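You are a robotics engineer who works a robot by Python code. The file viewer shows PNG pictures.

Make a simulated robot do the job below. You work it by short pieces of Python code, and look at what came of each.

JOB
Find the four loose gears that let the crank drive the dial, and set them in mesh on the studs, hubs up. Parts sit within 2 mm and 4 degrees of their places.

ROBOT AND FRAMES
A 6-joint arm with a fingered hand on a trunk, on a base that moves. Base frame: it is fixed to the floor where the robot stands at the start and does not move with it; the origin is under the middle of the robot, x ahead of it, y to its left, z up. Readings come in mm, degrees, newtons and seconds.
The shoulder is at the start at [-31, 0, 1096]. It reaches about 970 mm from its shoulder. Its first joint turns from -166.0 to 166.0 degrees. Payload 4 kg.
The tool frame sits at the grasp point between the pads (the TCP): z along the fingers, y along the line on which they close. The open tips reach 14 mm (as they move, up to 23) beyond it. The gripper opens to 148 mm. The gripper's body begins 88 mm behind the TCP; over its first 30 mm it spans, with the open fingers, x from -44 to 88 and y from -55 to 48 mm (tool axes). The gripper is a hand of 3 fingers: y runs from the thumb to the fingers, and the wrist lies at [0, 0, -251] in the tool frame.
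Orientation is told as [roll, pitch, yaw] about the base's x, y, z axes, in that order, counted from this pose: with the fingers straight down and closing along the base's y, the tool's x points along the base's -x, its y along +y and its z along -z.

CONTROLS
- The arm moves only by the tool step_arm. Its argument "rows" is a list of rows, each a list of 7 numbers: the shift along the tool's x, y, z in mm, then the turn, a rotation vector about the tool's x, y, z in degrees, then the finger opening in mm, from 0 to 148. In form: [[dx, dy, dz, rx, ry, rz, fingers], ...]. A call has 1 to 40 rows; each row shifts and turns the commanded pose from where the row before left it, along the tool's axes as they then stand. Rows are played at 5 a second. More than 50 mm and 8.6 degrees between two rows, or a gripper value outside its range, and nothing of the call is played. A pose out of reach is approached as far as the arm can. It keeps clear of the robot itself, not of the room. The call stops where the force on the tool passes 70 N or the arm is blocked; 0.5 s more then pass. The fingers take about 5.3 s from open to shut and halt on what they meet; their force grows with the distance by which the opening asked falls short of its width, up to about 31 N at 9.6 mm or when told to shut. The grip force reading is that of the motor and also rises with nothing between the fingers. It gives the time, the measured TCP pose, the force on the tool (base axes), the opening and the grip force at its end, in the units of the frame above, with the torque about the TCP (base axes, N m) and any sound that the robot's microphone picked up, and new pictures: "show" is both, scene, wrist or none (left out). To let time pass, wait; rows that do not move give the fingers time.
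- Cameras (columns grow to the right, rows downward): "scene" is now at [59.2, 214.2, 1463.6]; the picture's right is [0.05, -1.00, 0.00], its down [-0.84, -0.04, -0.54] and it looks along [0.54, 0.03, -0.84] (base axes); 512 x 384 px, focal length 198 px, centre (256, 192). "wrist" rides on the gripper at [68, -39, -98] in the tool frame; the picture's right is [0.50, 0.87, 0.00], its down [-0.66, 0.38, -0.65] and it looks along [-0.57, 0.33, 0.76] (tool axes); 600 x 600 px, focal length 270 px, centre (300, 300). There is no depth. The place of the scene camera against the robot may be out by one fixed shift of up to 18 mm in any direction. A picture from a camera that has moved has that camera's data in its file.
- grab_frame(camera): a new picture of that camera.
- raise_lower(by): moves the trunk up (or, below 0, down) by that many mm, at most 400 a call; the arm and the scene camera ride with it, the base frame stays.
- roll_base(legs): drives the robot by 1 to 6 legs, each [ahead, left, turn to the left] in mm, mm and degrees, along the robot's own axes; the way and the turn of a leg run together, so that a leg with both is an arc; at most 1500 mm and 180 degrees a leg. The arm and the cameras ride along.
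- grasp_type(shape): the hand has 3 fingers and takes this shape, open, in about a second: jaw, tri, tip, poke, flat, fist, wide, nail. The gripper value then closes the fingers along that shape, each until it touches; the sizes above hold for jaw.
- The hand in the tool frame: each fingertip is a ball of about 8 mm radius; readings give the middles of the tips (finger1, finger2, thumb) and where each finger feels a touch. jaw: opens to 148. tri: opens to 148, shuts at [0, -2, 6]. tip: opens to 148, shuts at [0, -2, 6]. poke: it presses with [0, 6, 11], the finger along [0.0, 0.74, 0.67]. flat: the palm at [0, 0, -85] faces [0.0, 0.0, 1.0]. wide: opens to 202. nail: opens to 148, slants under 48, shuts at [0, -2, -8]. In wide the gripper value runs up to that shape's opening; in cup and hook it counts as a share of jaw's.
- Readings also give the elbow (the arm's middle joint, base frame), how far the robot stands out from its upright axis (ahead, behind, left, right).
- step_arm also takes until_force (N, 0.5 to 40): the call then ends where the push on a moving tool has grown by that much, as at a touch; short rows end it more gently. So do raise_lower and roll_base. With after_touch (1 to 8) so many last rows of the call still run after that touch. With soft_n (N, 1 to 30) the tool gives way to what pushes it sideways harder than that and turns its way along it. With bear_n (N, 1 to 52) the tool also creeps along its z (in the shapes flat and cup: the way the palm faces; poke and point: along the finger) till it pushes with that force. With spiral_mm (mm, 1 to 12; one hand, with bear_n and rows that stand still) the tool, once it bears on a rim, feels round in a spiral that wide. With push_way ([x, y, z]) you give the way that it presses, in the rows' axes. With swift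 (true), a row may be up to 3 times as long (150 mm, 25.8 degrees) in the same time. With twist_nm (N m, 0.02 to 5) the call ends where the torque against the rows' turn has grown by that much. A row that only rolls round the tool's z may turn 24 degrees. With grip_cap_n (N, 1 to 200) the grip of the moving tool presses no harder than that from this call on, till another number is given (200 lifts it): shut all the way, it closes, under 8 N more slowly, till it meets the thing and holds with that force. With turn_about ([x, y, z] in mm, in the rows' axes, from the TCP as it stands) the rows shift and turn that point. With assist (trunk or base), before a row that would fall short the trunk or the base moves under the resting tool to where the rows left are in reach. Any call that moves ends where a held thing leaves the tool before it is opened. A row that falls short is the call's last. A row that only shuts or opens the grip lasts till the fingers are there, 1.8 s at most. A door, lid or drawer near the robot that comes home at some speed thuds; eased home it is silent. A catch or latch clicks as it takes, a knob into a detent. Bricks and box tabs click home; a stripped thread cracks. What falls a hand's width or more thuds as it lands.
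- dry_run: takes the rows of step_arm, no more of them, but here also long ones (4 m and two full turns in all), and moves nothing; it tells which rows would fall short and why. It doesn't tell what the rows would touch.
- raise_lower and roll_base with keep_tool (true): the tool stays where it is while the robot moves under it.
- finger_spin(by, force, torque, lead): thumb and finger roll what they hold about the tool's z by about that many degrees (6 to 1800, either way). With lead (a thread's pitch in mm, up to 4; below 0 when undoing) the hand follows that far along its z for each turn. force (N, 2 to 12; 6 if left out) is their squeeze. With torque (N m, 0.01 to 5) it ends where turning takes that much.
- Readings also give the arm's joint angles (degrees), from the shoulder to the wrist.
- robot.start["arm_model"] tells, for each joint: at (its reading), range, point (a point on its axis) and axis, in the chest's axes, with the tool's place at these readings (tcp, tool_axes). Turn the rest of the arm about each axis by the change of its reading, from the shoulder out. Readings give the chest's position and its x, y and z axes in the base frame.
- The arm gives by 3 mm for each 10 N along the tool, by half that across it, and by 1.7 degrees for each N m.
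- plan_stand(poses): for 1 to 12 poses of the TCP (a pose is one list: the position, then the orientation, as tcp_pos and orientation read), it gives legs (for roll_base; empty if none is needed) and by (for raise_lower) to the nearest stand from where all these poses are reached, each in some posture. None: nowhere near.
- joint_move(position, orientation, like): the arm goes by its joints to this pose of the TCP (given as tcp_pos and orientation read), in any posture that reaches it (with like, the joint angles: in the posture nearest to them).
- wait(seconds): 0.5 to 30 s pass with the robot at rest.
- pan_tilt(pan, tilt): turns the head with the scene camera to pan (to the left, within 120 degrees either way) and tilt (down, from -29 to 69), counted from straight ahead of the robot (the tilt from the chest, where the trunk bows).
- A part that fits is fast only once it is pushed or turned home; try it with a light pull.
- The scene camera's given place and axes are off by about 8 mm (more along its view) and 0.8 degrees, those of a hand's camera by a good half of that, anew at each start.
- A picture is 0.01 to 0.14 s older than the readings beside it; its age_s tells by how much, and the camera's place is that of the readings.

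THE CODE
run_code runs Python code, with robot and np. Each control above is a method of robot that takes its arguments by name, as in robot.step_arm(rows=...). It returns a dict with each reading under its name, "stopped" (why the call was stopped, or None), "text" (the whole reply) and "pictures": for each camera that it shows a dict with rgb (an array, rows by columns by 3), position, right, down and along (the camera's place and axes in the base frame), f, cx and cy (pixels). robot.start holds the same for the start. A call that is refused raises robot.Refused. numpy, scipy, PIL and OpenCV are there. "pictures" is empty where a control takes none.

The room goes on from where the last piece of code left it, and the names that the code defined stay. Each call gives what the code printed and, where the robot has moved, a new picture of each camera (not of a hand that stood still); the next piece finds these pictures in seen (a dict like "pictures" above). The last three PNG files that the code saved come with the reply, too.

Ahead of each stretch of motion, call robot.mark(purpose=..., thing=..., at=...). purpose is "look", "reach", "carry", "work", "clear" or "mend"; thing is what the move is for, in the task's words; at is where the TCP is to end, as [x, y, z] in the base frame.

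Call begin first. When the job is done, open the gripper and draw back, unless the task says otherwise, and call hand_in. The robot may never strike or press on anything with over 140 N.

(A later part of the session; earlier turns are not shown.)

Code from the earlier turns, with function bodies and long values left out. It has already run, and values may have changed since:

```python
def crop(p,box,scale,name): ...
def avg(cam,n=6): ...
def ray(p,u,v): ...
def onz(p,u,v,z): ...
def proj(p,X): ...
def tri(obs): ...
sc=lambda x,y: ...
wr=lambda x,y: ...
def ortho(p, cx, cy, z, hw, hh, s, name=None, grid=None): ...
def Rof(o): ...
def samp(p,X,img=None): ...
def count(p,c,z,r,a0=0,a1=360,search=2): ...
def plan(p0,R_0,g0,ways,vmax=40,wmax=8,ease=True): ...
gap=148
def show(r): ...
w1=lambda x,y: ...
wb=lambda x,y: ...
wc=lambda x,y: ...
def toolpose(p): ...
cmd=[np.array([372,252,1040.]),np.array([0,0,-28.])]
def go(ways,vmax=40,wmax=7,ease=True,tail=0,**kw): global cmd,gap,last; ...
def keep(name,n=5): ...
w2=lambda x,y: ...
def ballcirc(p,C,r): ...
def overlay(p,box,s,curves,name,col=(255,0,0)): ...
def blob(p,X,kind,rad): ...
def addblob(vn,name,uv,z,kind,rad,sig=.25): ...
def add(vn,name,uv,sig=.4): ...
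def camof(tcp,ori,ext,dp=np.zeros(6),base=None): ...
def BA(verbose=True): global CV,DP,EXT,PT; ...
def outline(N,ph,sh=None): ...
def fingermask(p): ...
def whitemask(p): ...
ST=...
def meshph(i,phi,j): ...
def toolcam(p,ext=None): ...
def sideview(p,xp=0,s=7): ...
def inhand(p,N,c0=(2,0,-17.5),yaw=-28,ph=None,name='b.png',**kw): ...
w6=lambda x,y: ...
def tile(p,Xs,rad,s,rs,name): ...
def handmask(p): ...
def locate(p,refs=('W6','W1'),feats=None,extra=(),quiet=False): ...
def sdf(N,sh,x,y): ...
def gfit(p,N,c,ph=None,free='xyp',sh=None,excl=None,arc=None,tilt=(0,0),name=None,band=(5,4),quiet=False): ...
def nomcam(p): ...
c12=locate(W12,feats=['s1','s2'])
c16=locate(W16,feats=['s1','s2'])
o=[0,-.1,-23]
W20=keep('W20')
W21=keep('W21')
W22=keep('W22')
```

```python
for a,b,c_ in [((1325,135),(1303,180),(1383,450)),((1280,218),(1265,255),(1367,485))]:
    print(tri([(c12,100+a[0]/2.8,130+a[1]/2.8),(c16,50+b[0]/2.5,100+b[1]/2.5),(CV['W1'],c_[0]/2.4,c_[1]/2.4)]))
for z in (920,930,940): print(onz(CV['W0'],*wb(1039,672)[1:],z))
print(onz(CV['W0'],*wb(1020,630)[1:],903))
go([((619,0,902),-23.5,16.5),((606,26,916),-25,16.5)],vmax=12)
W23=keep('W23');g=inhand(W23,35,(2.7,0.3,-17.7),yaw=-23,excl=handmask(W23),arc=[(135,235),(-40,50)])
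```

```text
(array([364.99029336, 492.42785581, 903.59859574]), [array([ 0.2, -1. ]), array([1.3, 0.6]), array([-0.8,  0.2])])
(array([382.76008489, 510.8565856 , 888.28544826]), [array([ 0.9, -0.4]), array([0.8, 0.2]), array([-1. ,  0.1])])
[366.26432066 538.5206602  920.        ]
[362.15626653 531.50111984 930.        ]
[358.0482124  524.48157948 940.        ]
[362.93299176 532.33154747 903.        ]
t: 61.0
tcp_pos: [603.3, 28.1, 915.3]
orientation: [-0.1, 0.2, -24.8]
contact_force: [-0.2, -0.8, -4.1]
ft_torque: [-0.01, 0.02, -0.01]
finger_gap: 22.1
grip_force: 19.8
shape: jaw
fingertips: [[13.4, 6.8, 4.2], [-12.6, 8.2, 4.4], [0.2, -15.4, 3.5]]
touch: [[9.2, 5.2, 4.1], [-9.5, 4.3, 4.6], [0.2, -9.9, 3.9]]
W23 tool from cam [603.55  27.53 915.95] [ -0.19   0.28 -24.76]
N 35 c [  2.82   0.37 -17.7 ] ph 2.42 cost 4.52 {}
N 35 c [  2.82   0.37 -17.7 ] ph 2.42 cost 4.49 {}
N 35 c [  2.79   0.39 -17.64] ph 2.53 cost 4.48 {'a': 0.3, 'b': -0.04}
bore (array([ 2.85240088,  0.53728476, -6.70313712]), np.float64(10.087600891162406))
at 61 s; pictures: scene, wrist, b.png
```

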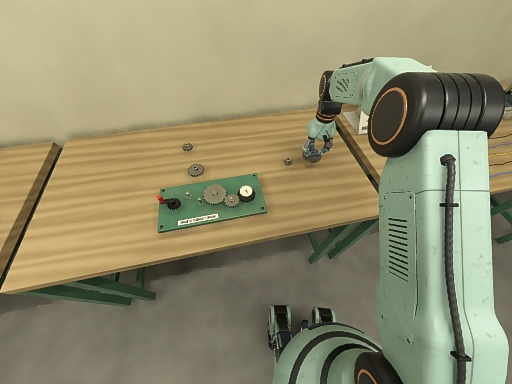

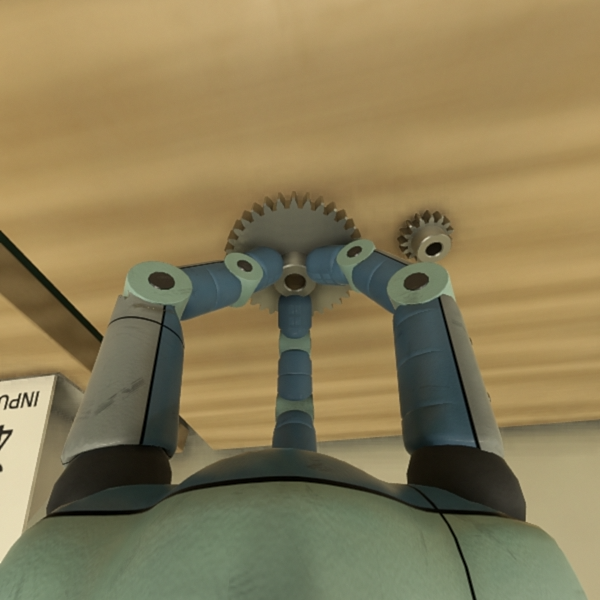

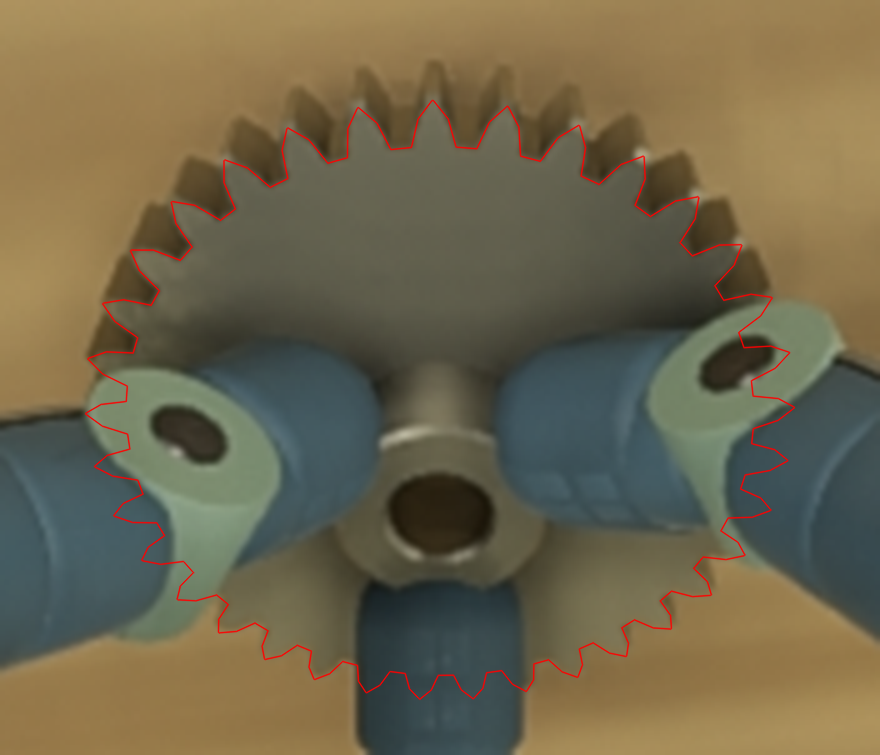

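```python
ways=[((560,130,938),-31,16.5),((412,452,940),-50,16.5),((406.1,467,934),-50,16.5),((406.1,467,925),-50,16.5)]
d=robot.dry_run(rows=plan(cmd[0],Rof(cmd[1]),gap,ways+[((406.1,467,890),-50,16.5)],30))['text'];print(d);assert 'every row' in d
go(ways,vmax=26)
W24=keep('W24');c24=locate(W24,feats=['s2'])
g=gfit(c24,35,c24['true']+[2.7,-1,-17.7],excl=handmask(W24),free='xyp',arc=[(110,210),(-65,25)])
g=gfit(c24,35,g['c'],g['p'],excl=handmask(W24),free='xyzpab',arc=[(110,210),(-65,25)],name='a.png');print(blob(c24,g['c']+[0,0,11],'dark',8))
gK=gfit(c24,20,[372.4,508.5,876.4],15.5,arc=[(130,280)],name='b.png')
g3=gfit(c24,40,[418.5,376.6,876.4],6.8,excl=handmask(W24),free='xyp',arc=[(110,225)])
crop(W24,(50,100,500,360),3,'c.png')
```

```text
every row is in reach
fingertips at the last pose, as now bent (base frame): [[402.0, 483.0, 887.0], [420.0, 463.0, 887.0], [394.0, 459.0, 887.0]]
t: 65.9
tcp_pos: [405.2, 470.2, 925.2]
orientation: [0.0, 0.1, -50.0]
contact_force: [-0.6, 0.5, -3.5]
ft_torque: [-0.01, 0.02, -0.05]
finger_gap: 22.1
grip_force: 19.5
shape: jaw
fingertips: [[13.0, 8.0, 3.5], [-12.6, 8.2, 4.4], [0.2, -15.4, 3.5]]
touch: [[8.3, 5.6, 4.2], [-8.8, 5.7, 4.3], [0.0, -10.9, 4.0]]
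W24 tool from cam [403.14 470.75 927.32] [  0.08  -0.06 -50.14]
true tcp [404.93 471.06 926.11] yaw -50.15 cmd [406.1 467.  925. ] {'L0': [0.2, 0.1], 'L1': [0.1, 0.1], 'L2': [-0.1, 0.0], 'L3': [-0.3, 0.1], 'L4': [0.8, -1.0], 'scFL': [-0.2, 0.1]}
N 35 c [407.56 470.15 908.41] ph 5.66 cost 5.41 {}
N 35 c [407.44 470.21 908.71] ph 5.68 cost 5.39 {'a': 0.08, 'b': -0.08}
(array([407.47511097, 470.17111817, 919.70542572]), np.float64(9.778155862045569))
N 20 c [372.48 508.85 876.4 ] ph 15.38 cost 3.80 {}
N 40 c [418.09 377.53 876.4 ] ph 6.91 cost 9.54 {}
at 66 s; pictures: scene, wrist, a.png, b.png, c.png
```

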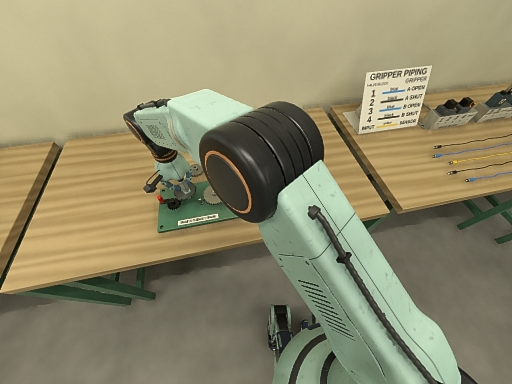

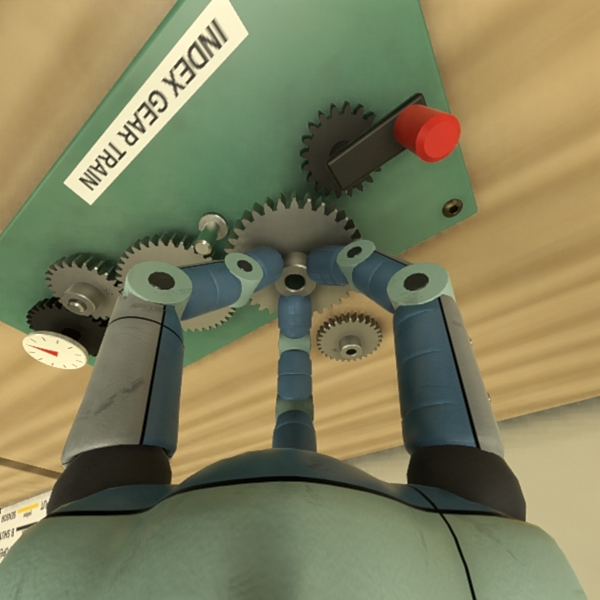

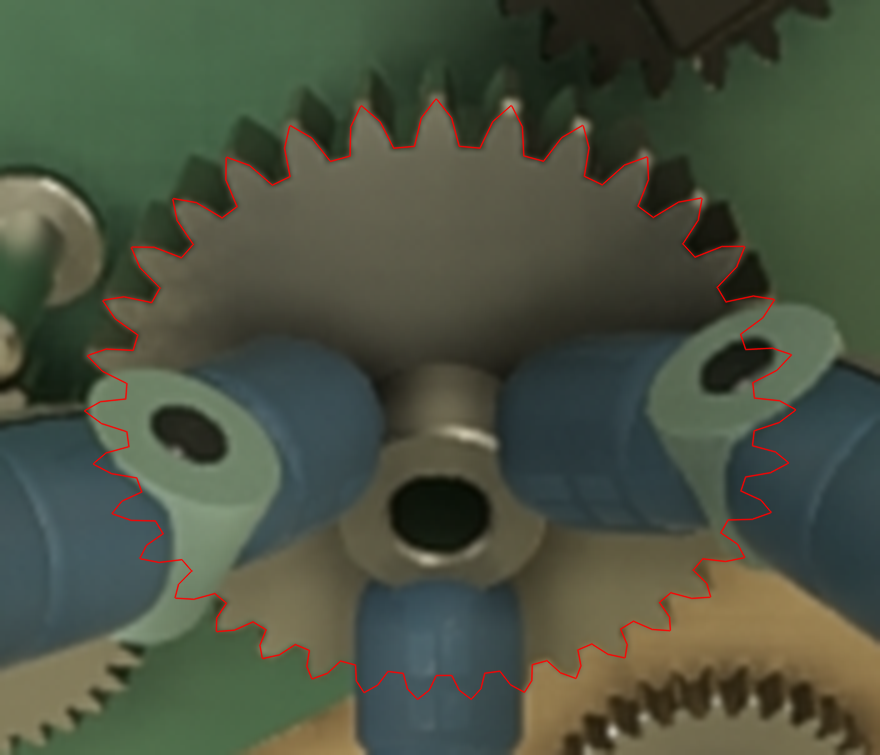

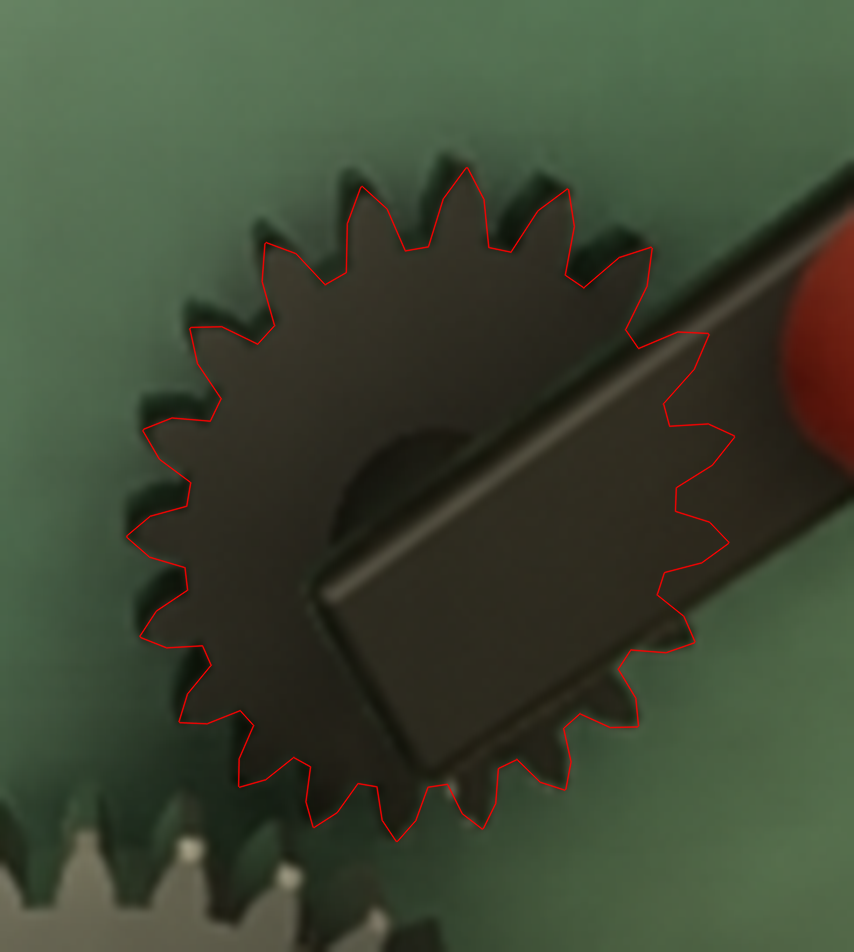

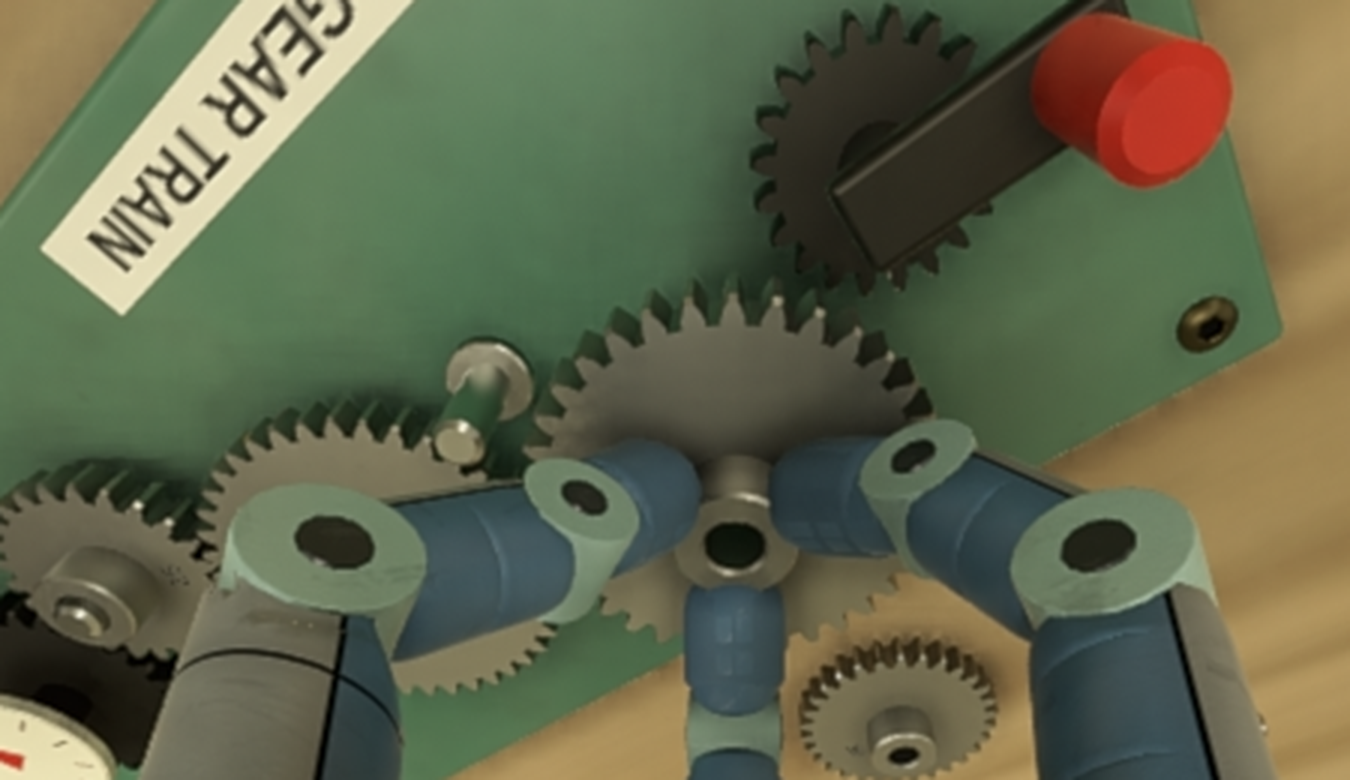

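```python
tile(c24,[PT['s2'],np.r_[PT['s2'][:2],866.2],PT['s4'],PT['scFL'],PT['lab1'],PT['lab2'],PT['lab4']],14,12,[5,9,5,5.5,1,1,1],'a.png')
tile(c12,[PT['s2'],np.r_[PT['s2'][:2],866.2],PT['s1'],np.r_[PT['s1'][:2],866.2],PT['s4'],PT['scFL'],PT['lab2'],PT['lab4']],14,12,[5,9,5,9,5,5.5,1,1],'b.png')
gK=gfit(c12,20,[372.4,508.5,876.4],15.5,arc=[(130,375)])
```

```text
N 20 c [372.13 508.04 876.4 ] ph 15.47 cost 4.84 {}
at 66 s; pictures: a.png, b.png
```

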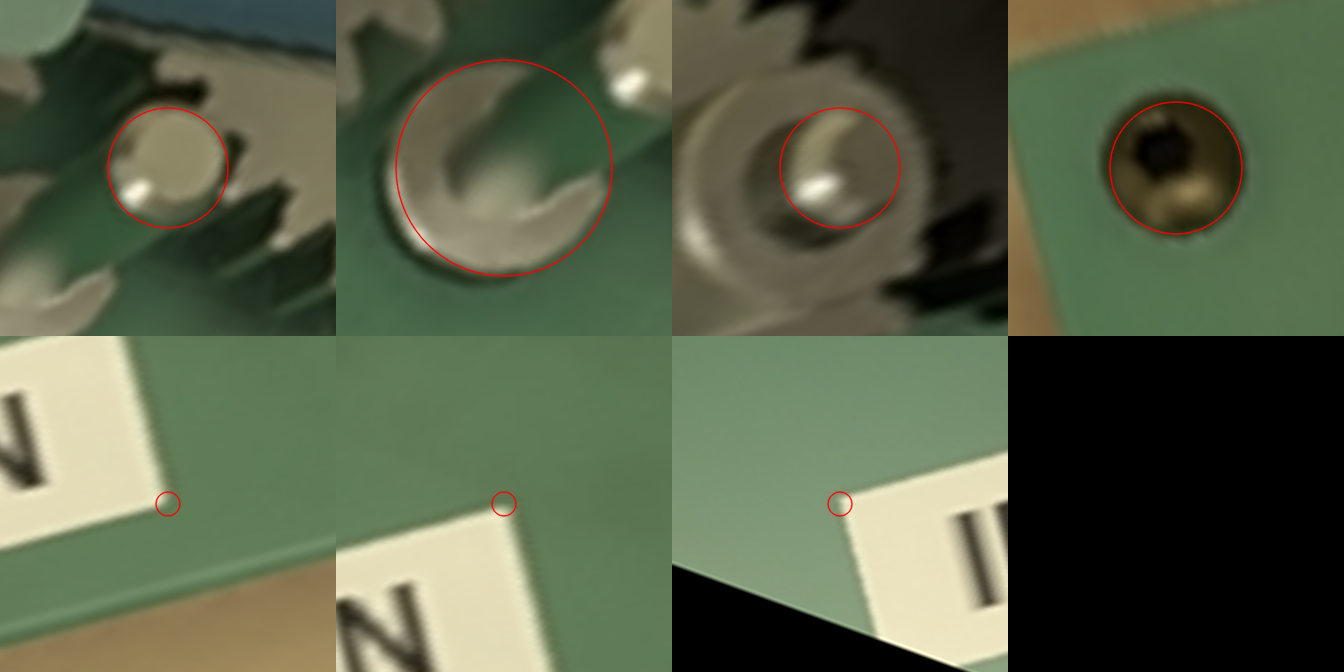

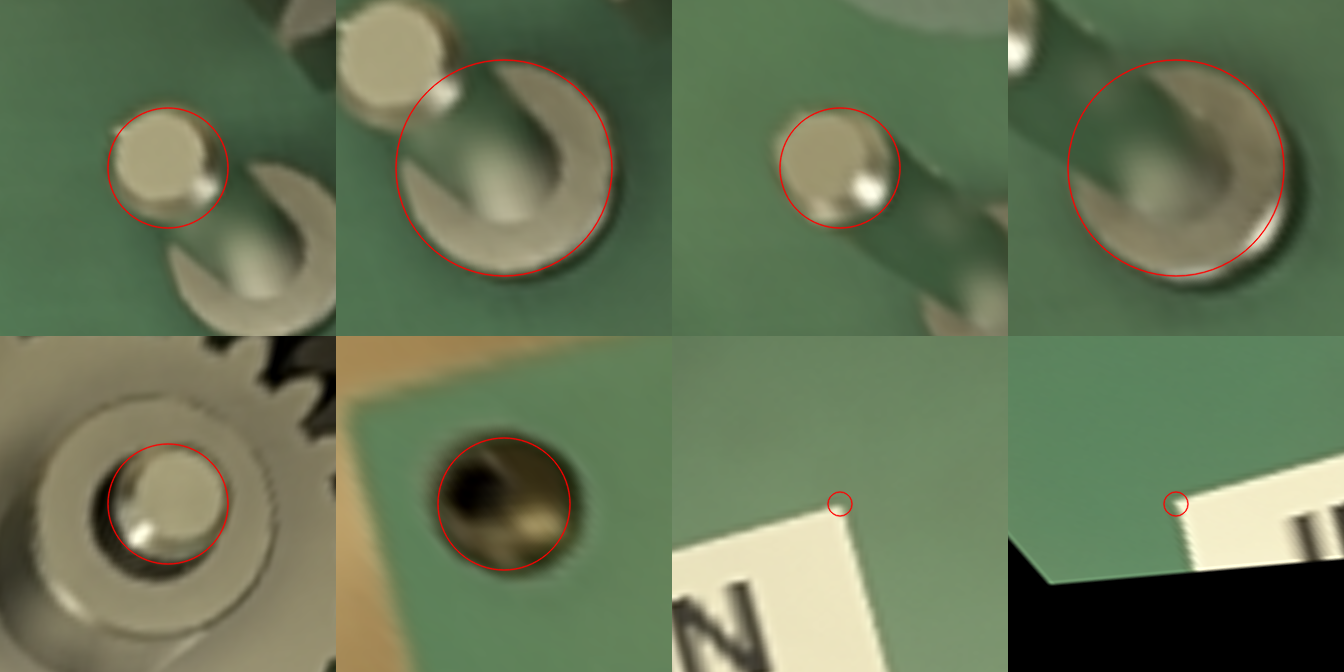

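```python
ST.update(crank=np.array([372.2,508.2]),s1=np.array([407.9,466.4]),s2=np.array([386.95,421.25]),s3=np.array([418.35,376.6]))
print(meshph('crank',15.45,'s1'),meshph('s2',meshph('s3',6.85,'s2'),'s1'))
o=[0,0,-49.3]
go([((406.75,463.8,920),o,16.5)],vmax=2,ease=False)
W25=keep('W25');c25=locate(W25)
g=gfit(c25,35,c25['true']+[2.6,-.9,-17.5],excl=handmask(W25),free='xyp',arc=[(110,210),(-65,25)])
gK=gfit(c25,20,[372.4,508.5,876.4],15.5,arc=[(130,280)])
g3=gfit(c25,40,[418.5,376.6,876.4],6.8,excl=handmask(W25),free='xyp',arc=[(110,225)])
```

```text
5.956429633010359 7.085578010620798
t: 66.8
tcp_pos: [406.0, 465.2, 920.0]
orientation: [0.1, 0.0, -49.5]
contact_force: [0.3, -0.4, -3.4]
ft_torque: [-0.03, 0.0, 0.0]
finger_gap: 22.1
grip_force: 19.3
shape: jaw
fingertips: [[13.0, 8.0, 3.5], [-12.6, 8.2, 4.4], [0.2, -15.4, 3.5]]
touch: [[9.2, 5.5, 3.7], [-9.4, 5.3, 4.0], [-0.6, -9.3, 4.5]]
W25 tool from cam [405.75 466.66 920.04] [  0.12  -0.05 -49.54]
true tcp [405.58 466.65 920.15] yaw -49.59 cmd [406.75 463.8  920.  ] {'L0': [0.1, 0.0], 'L1': [0.0, 0.1], 'L2': [-0.1, 0.0], 'L3': [-0.4, 0.1], 'L4': [0.8, -1.1], 'scFL': [-0.2, 0.2]}
N 35 c [408.12 465.83 902.65] ph 6.40 cost 5.34 {}
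N 20 c [372.44 508.89 876.4 ] ph 15.40 cost 3.83 {}
N 40 c [418.1  377.61 876.4 ] ph 7.03 cost 9.12 {}
at 67 s; pictures: scene, wrist
```

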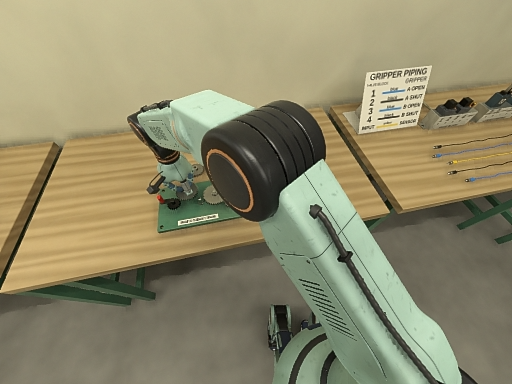

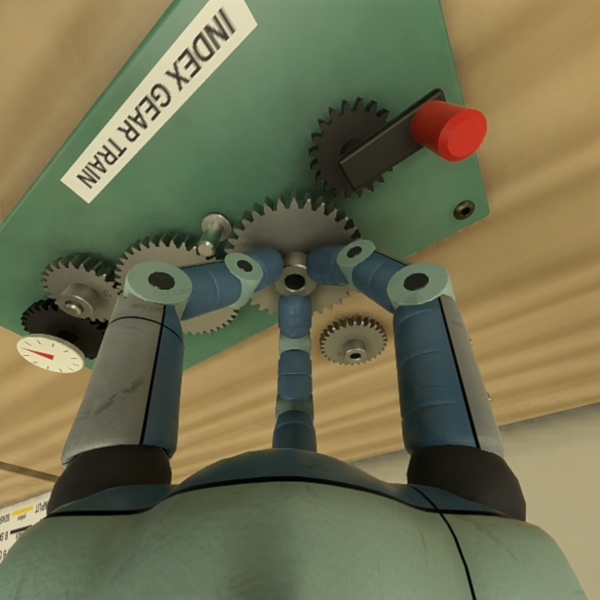

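```python
go([((406.75,464.7,919.3),o,16.5),((406.75,464.7,891.5),o,16.5)],vmax=1.6,ease=False,until_force=6)
W26=keep('W26');c26=locate(W26)
g=gfit(c26,35,c26['true']+[2.6,-.9,-17.2],excl=handmask(W26),free='xyzpab',arc=[(150,215),(-65,25)])
gK=gfit(c26,20,[372.4,508.5,876.4],15.5,arc=[(130,270)])
crop(W26,(100,80,550,360),3,'c.png')
```

```text
t: 71.0
tcp_pos: [405.7, 466.9, 892.1]
orientation: [0.2, 0.1, -49.5]
contact_force: [0.4, 2.9, 0.7]
ft_torque: [-0.02, 0.06, 0.0]
finger_gap: 22.9
grip_force: 21.1
shape: jaw
fingertips: [[14.5, 6.9, 4.4], [-13.8, 6.6, 2.2], [0.2, -15.4, 3.5]]
touch: [[8.6, 5.0, 3.4], [-8.6, 5.5, 2.9], [-0.5, -10.5, 4.0]]
W26 tool from cam [406.32 466.19 894.43] [ 1.600e-01 -2.000e-02 -4.944e+01]
true tcp [405.98 467.53 892.99] yaw -49.65 cmd [406.75 464.7  891.5 ] {'L0': [0.3, 0.0], 'L1': [0.1, -0.0], 'L2': [-0.2, 0.0], 'L3': [-0.4, 0.1], 'L4': [0.8, -1.4], 'scFL': [-0.2, 0.3]}
N 35 c [408.   466.95 876.28] ph 7.04 cost 5.14 {'a': 0.24, 'b': -0.6}
N 20 c [372.46 508.99 876.4 ] ph 14.60 cost 3.93 {}
at 71 s; pictures: scene, wrist, c.png
```

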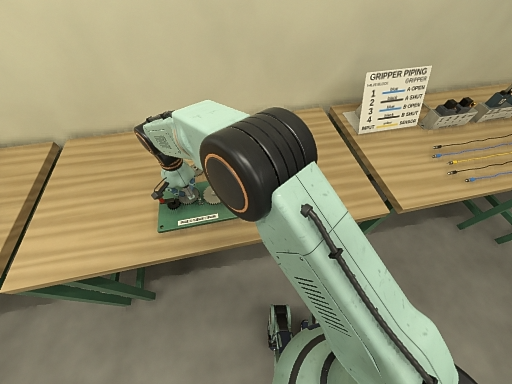

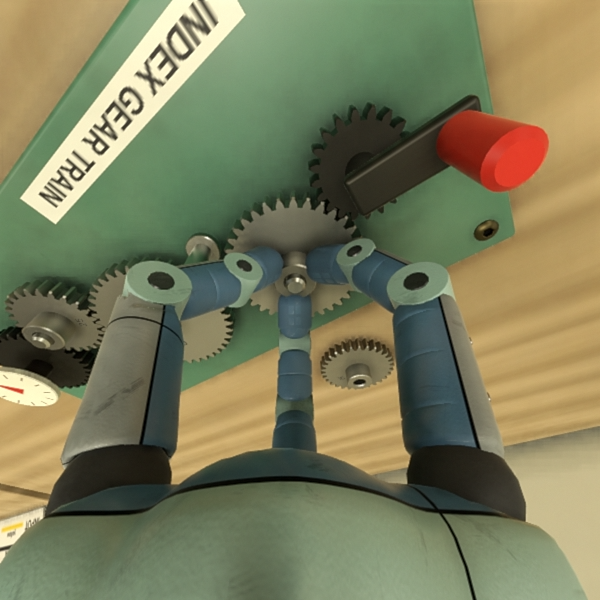

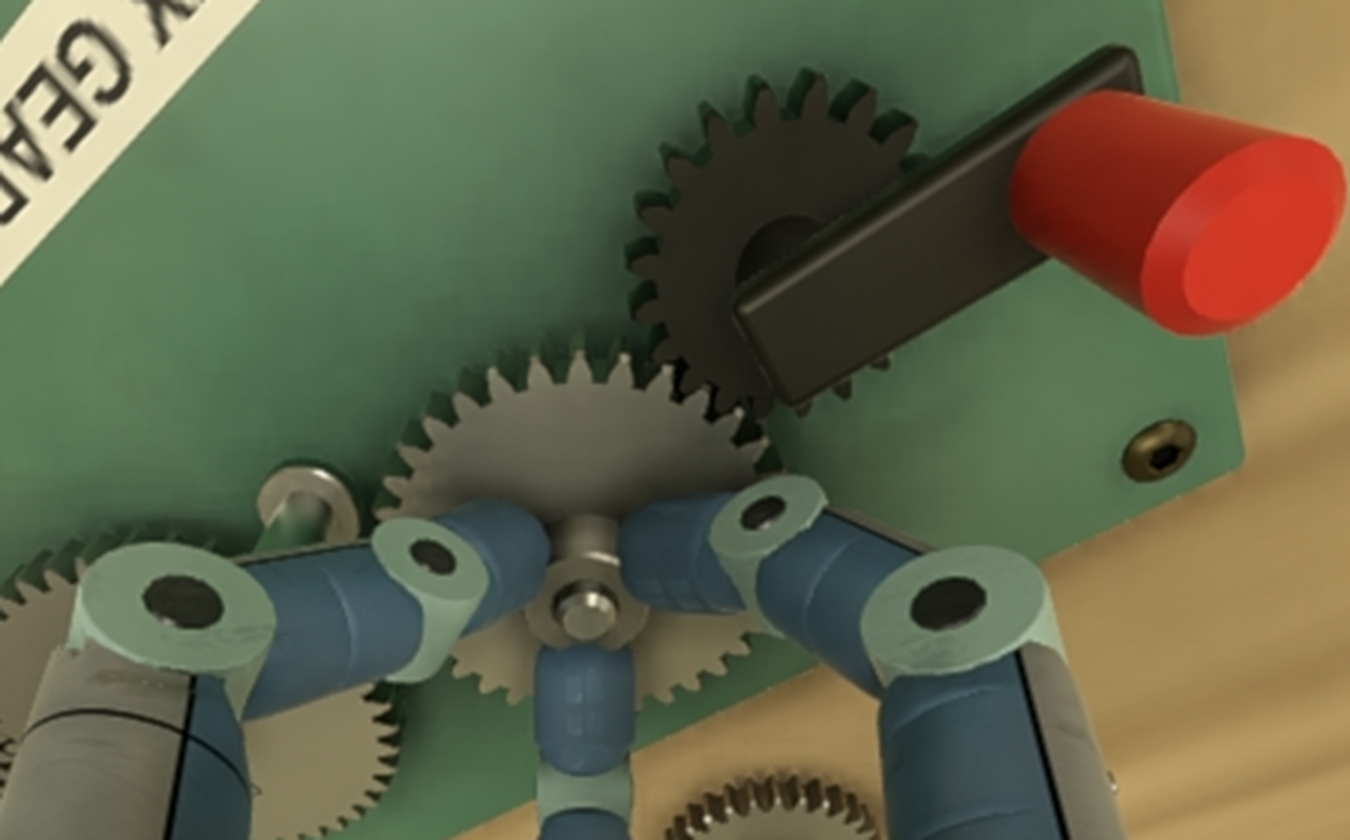

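```python
cmd[0]=np.array([406.3,466.3,891.5])
robot.mark(purpose='clear',thing='gear with 35 teeth',at=[414,448,945])
go([((406.3,466.8,893.3),o,24),((406.3,466.8,895.8),o,33)],vmax=1.2,ease=False,tail=1)
go([((406.3,466.8,918),-48,33),((414,448,945),-40,33)],vmax=16)
W27=keep('W27');c27=locate(W27,feats=['s2'])
g1=gfit(c27,35,[408,466.8,876.4],excl=handmask(W27),free='xyp',arc=[(150,290),(60,110)],name='a.png')
g3=gfit(c27,40,[418.3,377,876.4],6.8,excl=handmask(W27),free='xyp',arc=[(90,225)],name='b.png')
print(meshph('s1',g1['p'],'s2'),meshph('s3',g3['p'],'s2'))
crop(W27,(50,80,550,360),2.8,'c.png')
```

```text
t: 72.5
tcp_pos: [406.3, 465.8, 896.0]
orientation: [0.1, 0.0, -49.5]
contact_force: [-0.5, -0.2, 0.2]
ft_torque: [0.0, -0.02, 0.02]
finger_gap: 32.3
grip_force: 0.1
shape: jaw
fingertips: [[20.1, 11.4, 5.4], [-18.6, 11.0, 4.3], [-0.3, -23.1, 5.9]]
t: 74.2
tcp_pos: [414.4, 448.0, 944.4]
orientation: [-0.2, 0.2, -40.1]
contact_force: [-0.4, 0.5, 1.1]
ft_torque: [0.02, 0.0, 0.01]
finger_gap: 33.5
grip_force: 0.2
shape: jaw
fingertips: [[21.3, 13.0, 6.6], [-21.1, 12.0, 5.8], [-0.2, -23.3, 6.3]]
W27 tool from cam [412.92 447.16 944.47] [ -0.24   0.14 -40.11]
true tcp [413.88 447.62 944.34] yaw -40.12 cmd [414. 448. 945.] {'L0': [0.1, 0.0], 'L1': [0.1, 0.0], 'L2': [0.0, -0.0], 'L3': [-0.1, -0.0], 'scFL': [0.0, 0.1]}
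N 35 c [407.96 466.64 876.4 ] ph 7.20 cost 4.85 {}
N 40 c [418.19 377.33 876.4 ] ph 6.93 cost 6.47 {}
8.216268623143662 8.268673453143947
at 74 s; pictures: scene, wrist, a.png, b.png, c.png
```

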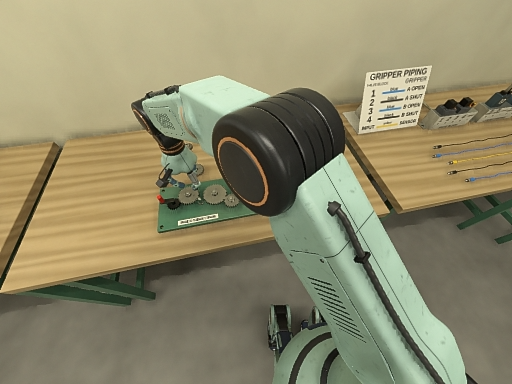

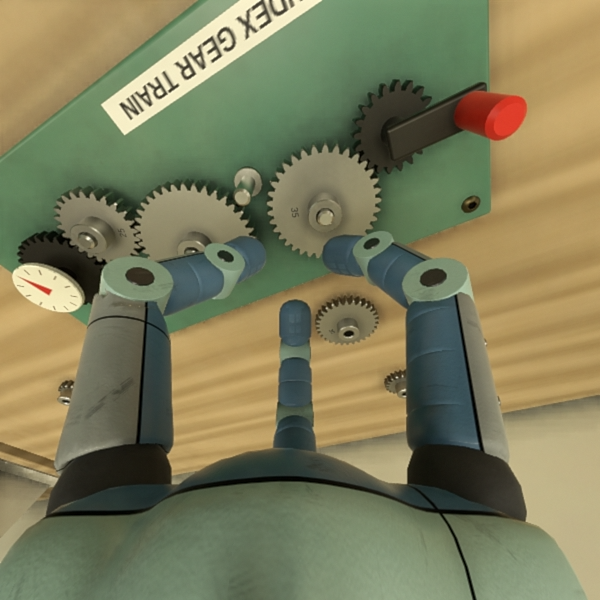

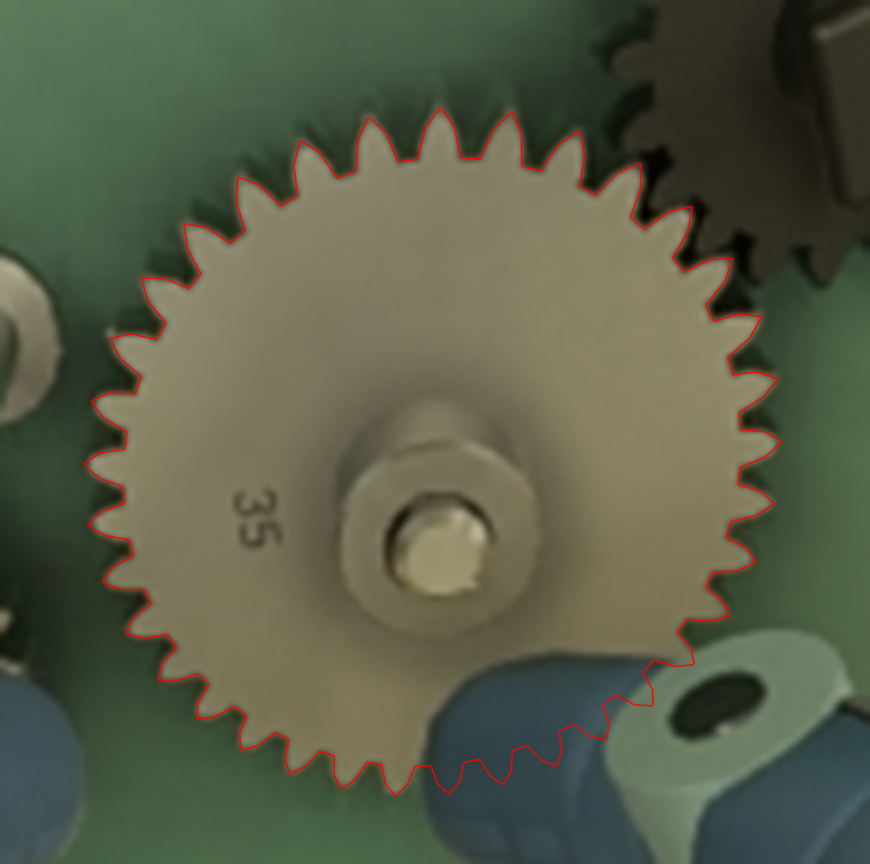

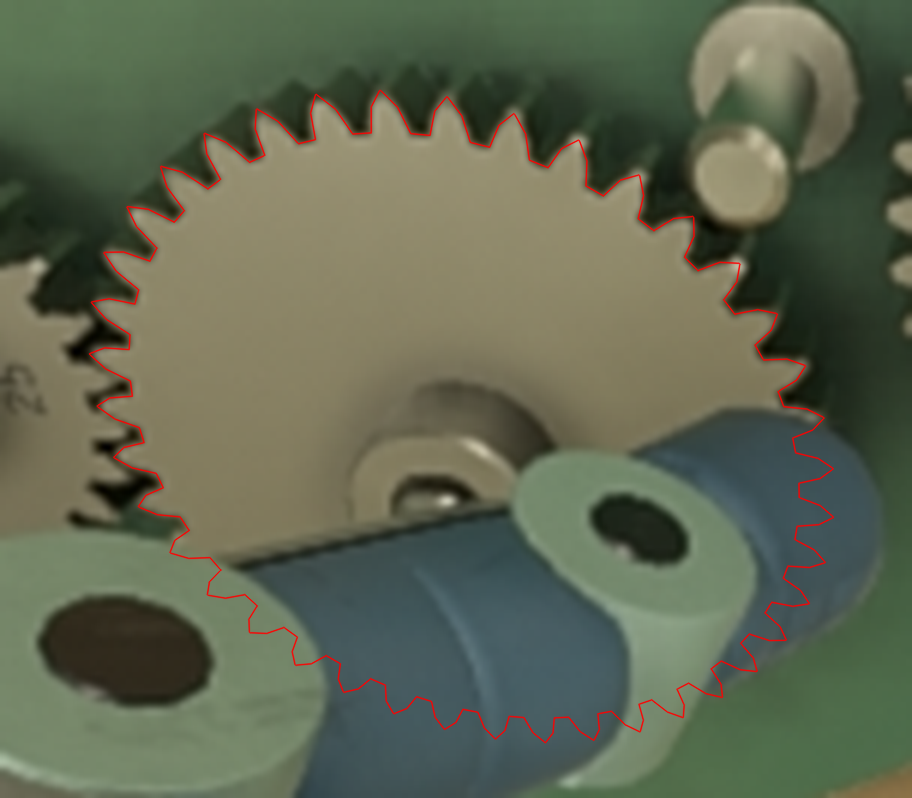

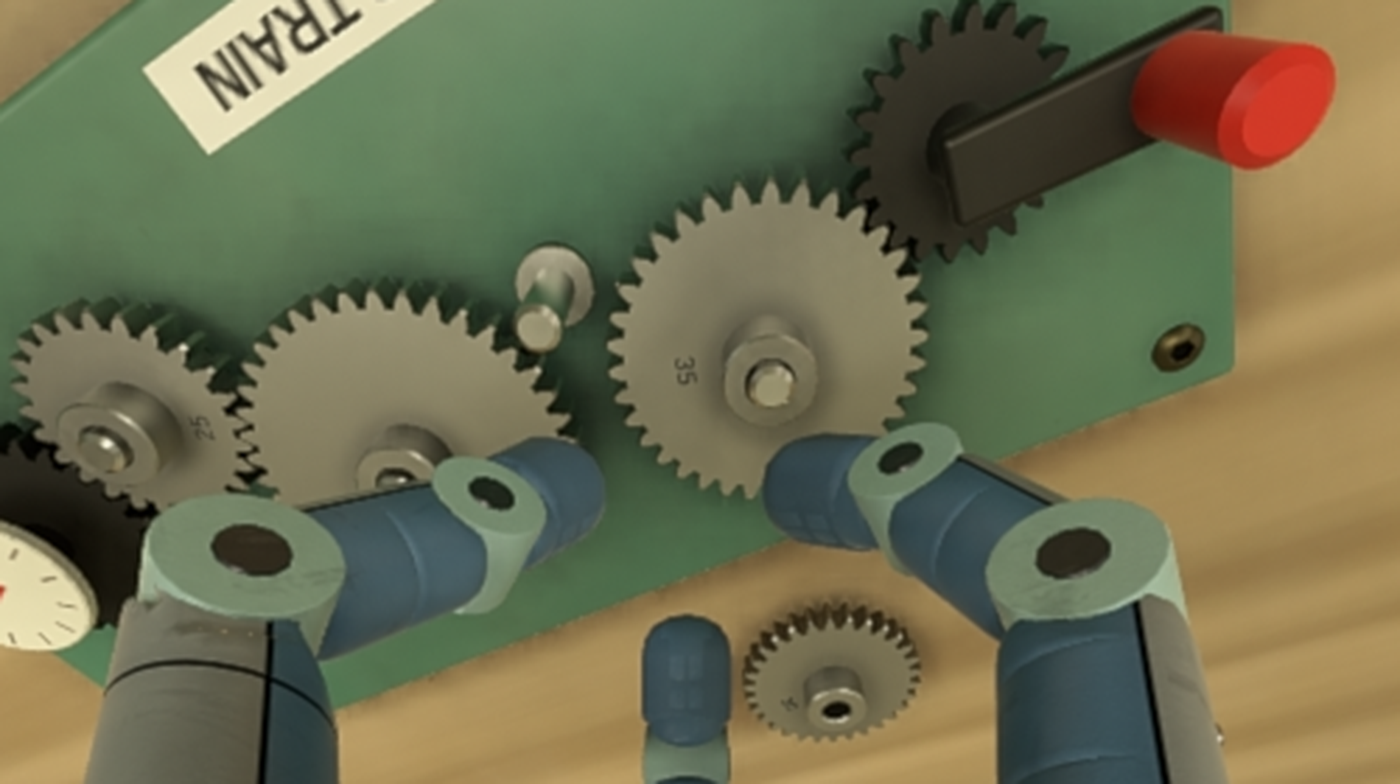

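```python
robot.mark(purpose='reach',thing='loose gear with 15 teeth',at=[602,113,873])
go([((450,385,948),-38,33),((602,113,922),-32,33),((602,113,896),-32,33)],vmax=30)
W28=keep('W28');c28=c=nomcam(W28);print(c['true'])
b=blob(c,np.array([604.4,112.9,867.2]),'dark',9);print(b)
g=gfit(c,15,b[0]-[0,0,11],23.4,excl=handmask(W28),free='xyzp',name='a.png',arc=[(70,290)],band=(4,4));print(g['c']-c['true'],blob(c,g['c']+[0,0,11],'dark',8))
```

```text
t: 77.7
tcp_pos: [601.9, 111.9, 896.6]
orientation: [0.2, 0.1, -32.3]
contact_force: [0.5, -0.5, 0.5]
ft_torque: [0.01, 0.01, 0.01]
finger_gap: 33.5
grip_force: 0.1
shape: jaw
fingertips: [[21.3, 13.0, 6.6], [-21.1, 12.0, 5.8], [-0.2, -23.3, 6.3]]
W28 tool from cam [600.88 112.77 894.47] [  0.08   0.07 -32.32]
[601.69410277 112.6687472  895.76866918]
(array([604.63474975, 114.4433226 , 867.2       ]), np.float64(10.018337486196325))
N 15 c [604.42 114.42 856.18] ph 23.65 cost 7.00 {}
[  2.72490431   1.74886547 -39.5844023 ] (array([604.64974872, 114.44839884, 867.18426689]), np.float64(10.026277521115121))
at 78 s; pictures: scene, wrist, a.png
```

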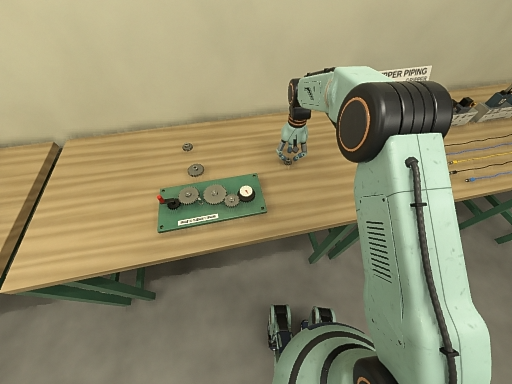

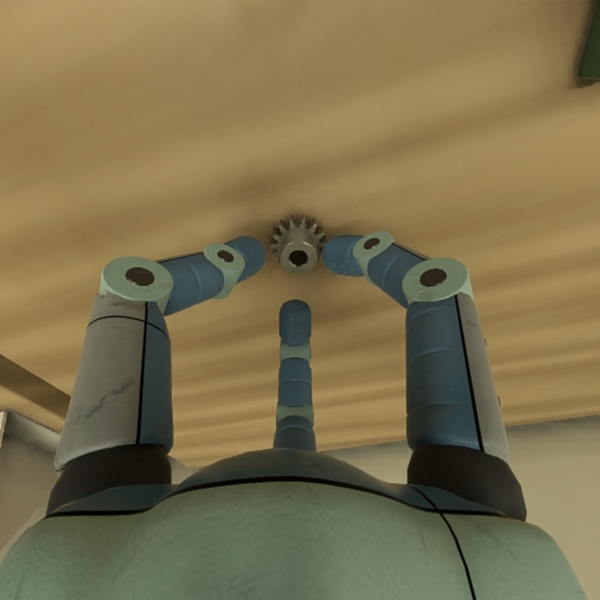

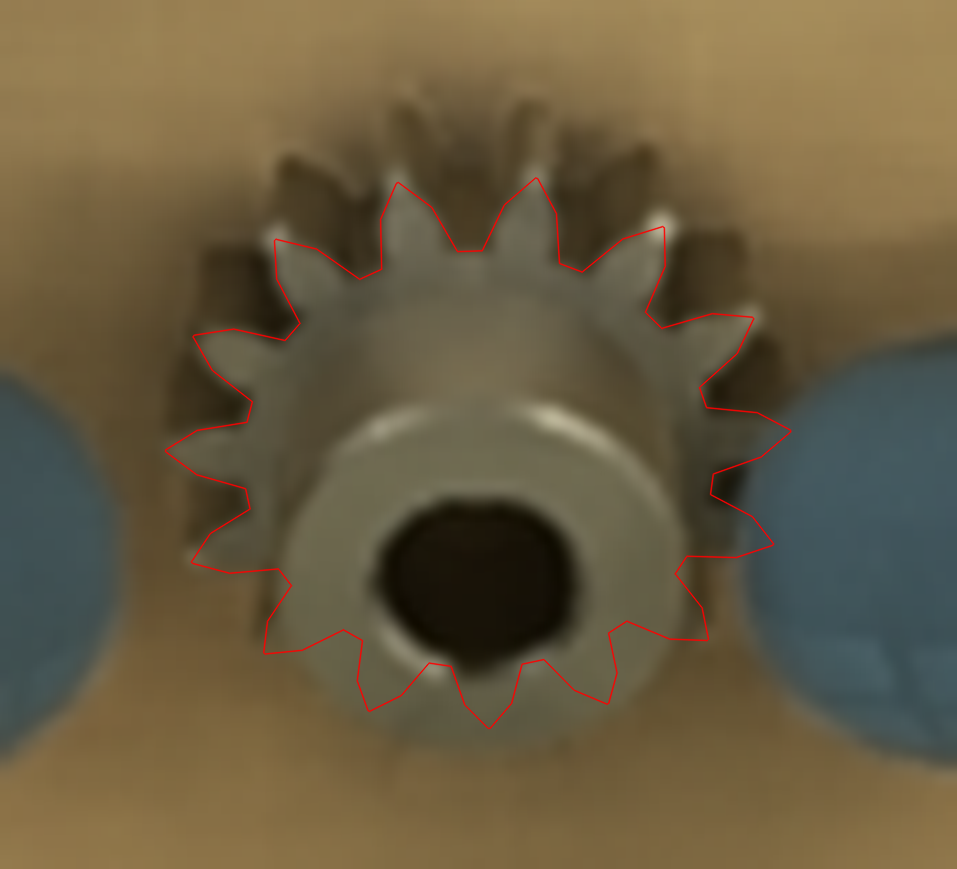

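```python
o=[-.1,-.1,-32]
go([((602.2,114.5,886),o,32),((602.2,114.5,873.8),o,28)],vmax=7)
go([((602.2,114.5,873.2),o,22),((602.2,114.5,871.6),o,16.5)],vmax=.45,ease=False,tail=3)
W29=keep('W29')
def small(p,c,z,ph=None,name='a.png',yaw=-32,t=(0,0,0)):
    b=blob(c,np.array(t)+[2.6,0,z+11],'dark',8);print(b)
    g=gfit(c,15,b[0]-[.2,0,11],ph,excl=handmask(p),free='xyp',name=name,arc=[(yaw+150,yaw+270)],band=(4,4));return g
g=small(W29,camof([0,0,0],[0,0,-32],EXT,base=W29),-16.8)
```

```text
t: 79.2
tcp_pos: [602.2, 115.1, 875.1]
orientation: [0.2, 0.0, -32.3]
contact_force: [0.1, 0.6, 0.8]
ft_torque: [0.0, 0.04, 0.02]
finger_gap: 28.2
grip_force: 0.0
shape: jaw
fingertips: [[19.3, 11.0, 4.6], [-18.7, 10.8, 6.2], [0.8, -22.8, 6.0]]
t: 81.2
tcp_pos: [601.8, 112.9, 871.6]
orientation: [0.2, 0.0, -32.3]
contact_force: [0.3, -0.6, 2.6]
mean force: [0.28, -0.64, 1.5]
ft_torque: [0.02, 0.0, 0.03]
finger_gap: 24.0
grip_force: 25.4
shape: jaw
fingertips: [[13.6, 8.4, 3.2], [-13.3, 7.1, 2.9], [-0.4, -14.6, 3.4]]
touch: [[9.4, 4.9, 2.3], [-9.0, 5.1, 2.6], [0.1, -10.3, 3.3]]
W29 tool from cam [601.51 113.57 872.42] [  0.24  -0.13 -32.37]
(array([ 2.31120254, -0.06949212, -5.8       ]), np.float64(9.925568486181696))
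N 15 c [  1.97   0.06 -16.8 ] ph 18.11 cost 7.76 {}
at 81 s; pictures: scene, wrist, a.png
```

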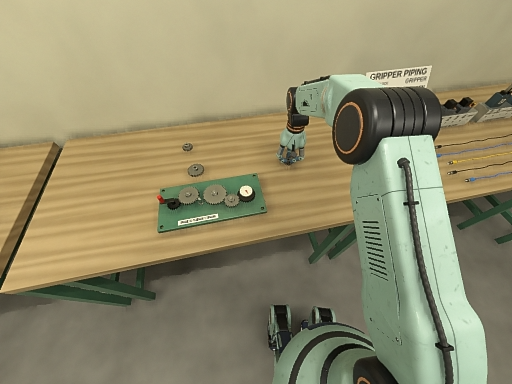

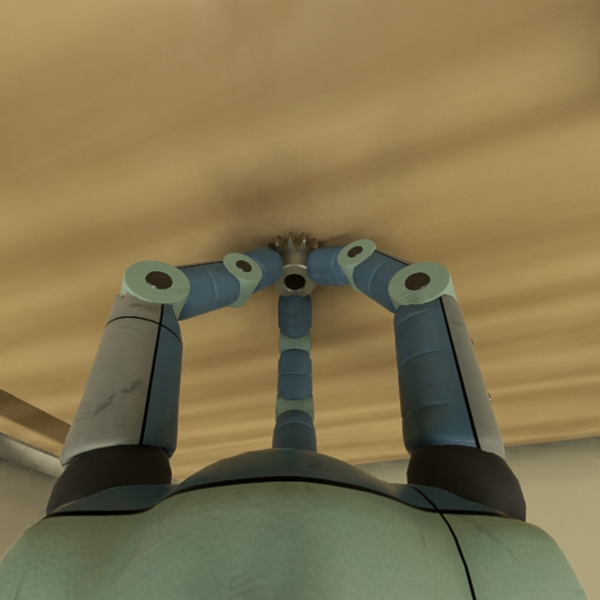

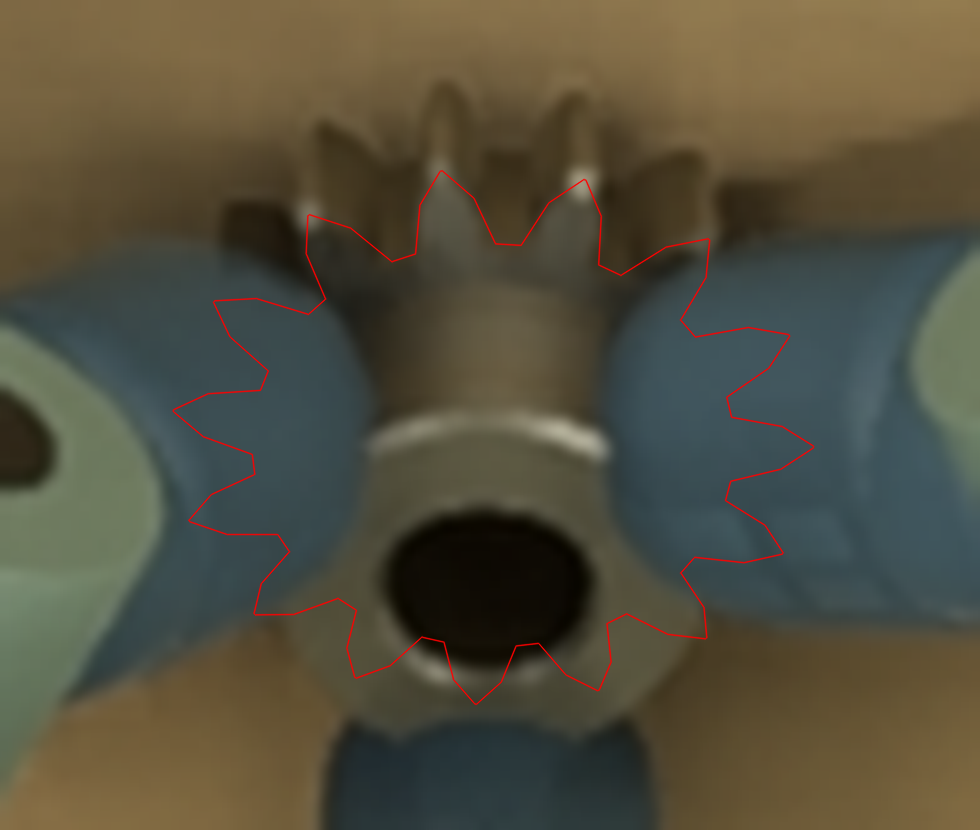

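```python
robot.mark(purpose='carry',thing='gear with 15 teeth, to the second stud from the crank',at=[385,421,893])
go([((602.2,114.5,890),o,16.5)],vmax=5,ease=False)
W30=keep('W30');g=small(W30,camof([0,0,0],[0,0,-32],EXT,base=W30),-16.8)
assert np.hypot(g['c'][0]-1.97,g['c'][1]-.06)<.8
yaw=-32+(8.2-g['p'])%24+.2;print(yaw)
go([((596,122,918),-31,16.5),((545,200,942),-28,16.5),((392,410,942),yaw,16.5),((385.2,420.6,935),yaw,16.5),((385.2,420.6,923),yaw,16.5)],vmax=26)
W31=keep('W31');c31=locate(W31)
g=small(W31,c31,-17,yaw=yaw,t=c31['true'])
g1=gfit(c31,35,[408,466.6,876.4],7.2,excl=handmask(W31),free='xyp',arc=[(150,235)])
g3=gfit(c31,40,[418.3,377,876.4],6.8,excl=handmask(W31),free='xyp',arc=[(150,235)])
crop(W31,(100,100,550,360),3,'c.png')
tile(c31,[np.r_[PT['s2'][:2],866.2],PT['s4'],PT['lab2'],PT['lab4']],14,12,[9,5,1,1],'b.png')
```

```text
t: 82.5
tcp_pos: [600.8, 113.5, 891.2]
orientation: [0.2, 0.0, -32.3]
contact_force: [0.6, -0.6, -0.8]
ft_torque: [0.01, 0.02, 0.01]
finger_gap: 24.0
grip_force: 25.4
shape: jaw
fingertips: [[13.6, 8.4, 3.2], [-13.3, 7.1, 2.9], [0.3, -14.8, 4.1]]
touch: [[9.4, 4.3, 3.6], [-8.0, 4.8, 2.8], [-0.1, -10.5, 3.8]]
W30 tool from cam [601.2  113.26 891.52] [  0.25  -0.04 -32.22]
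(array([ 2.14844232e+00,  3.90625000e-03, -5.80000000e+00]), np.float64(10.155412503859614))
N 15 c [  2.     0.44 -16.8 ] ph 18.82 cost 5.96 {}
-18.418305123772253
t: 86.3
tcp_pos: [385.7, 419.7, 924.3]
orientation: [0.2, 0.1, -18.7]
contact_force: [0.3, 0.5, 0.1]
ft_torque: [0.02, 0.03, 0.02]
finger_gap: 24.0
grip_force: 25.1
shape: jaw
fingertips: [[13.1, 6.3, 3.0], [-11.7, 6.9, 3.6], [0.4, -14.8, 2.6]]
touch: [[8.7, 5.2, 2.5], [-8.9, 4.2, 3.6], [-0.4, -10.1, 2.1]]
W31 tool from cam [385.58 418.97 922.5 ] [  0.13  -0.1  -18.79]
true tcp [385.35 420.25 923.55] yaw -18.83 cmd [385.2 420.6 923. ] {'L0': [0.2, 0.1], 'L1': [-0.0, 0.0], 'L2': [-0.3, 0.0], 'L3': [-0.5, -0.1], 'L4': [0.5, 0.1], 'L5': [0.3, -0.0], 'scFR': [-0.1, -0.3]}
(array([387.55758914, 420.73784089, 917.54648845]), np.float64(10.027269583406285))
N 15 c [387.43 421.79 906.55] ph 10.05 cost 7.61 {}
N 35 c [407.73 466.67 876.4 ] ph 7.34 cost 7.43 {}
N 40 c [418.11 376.91 876.4 ] ph 6.89 cost 6.74 {}
at 86 s; pictures: scene, wrist, a.png, c.png, b.png
```

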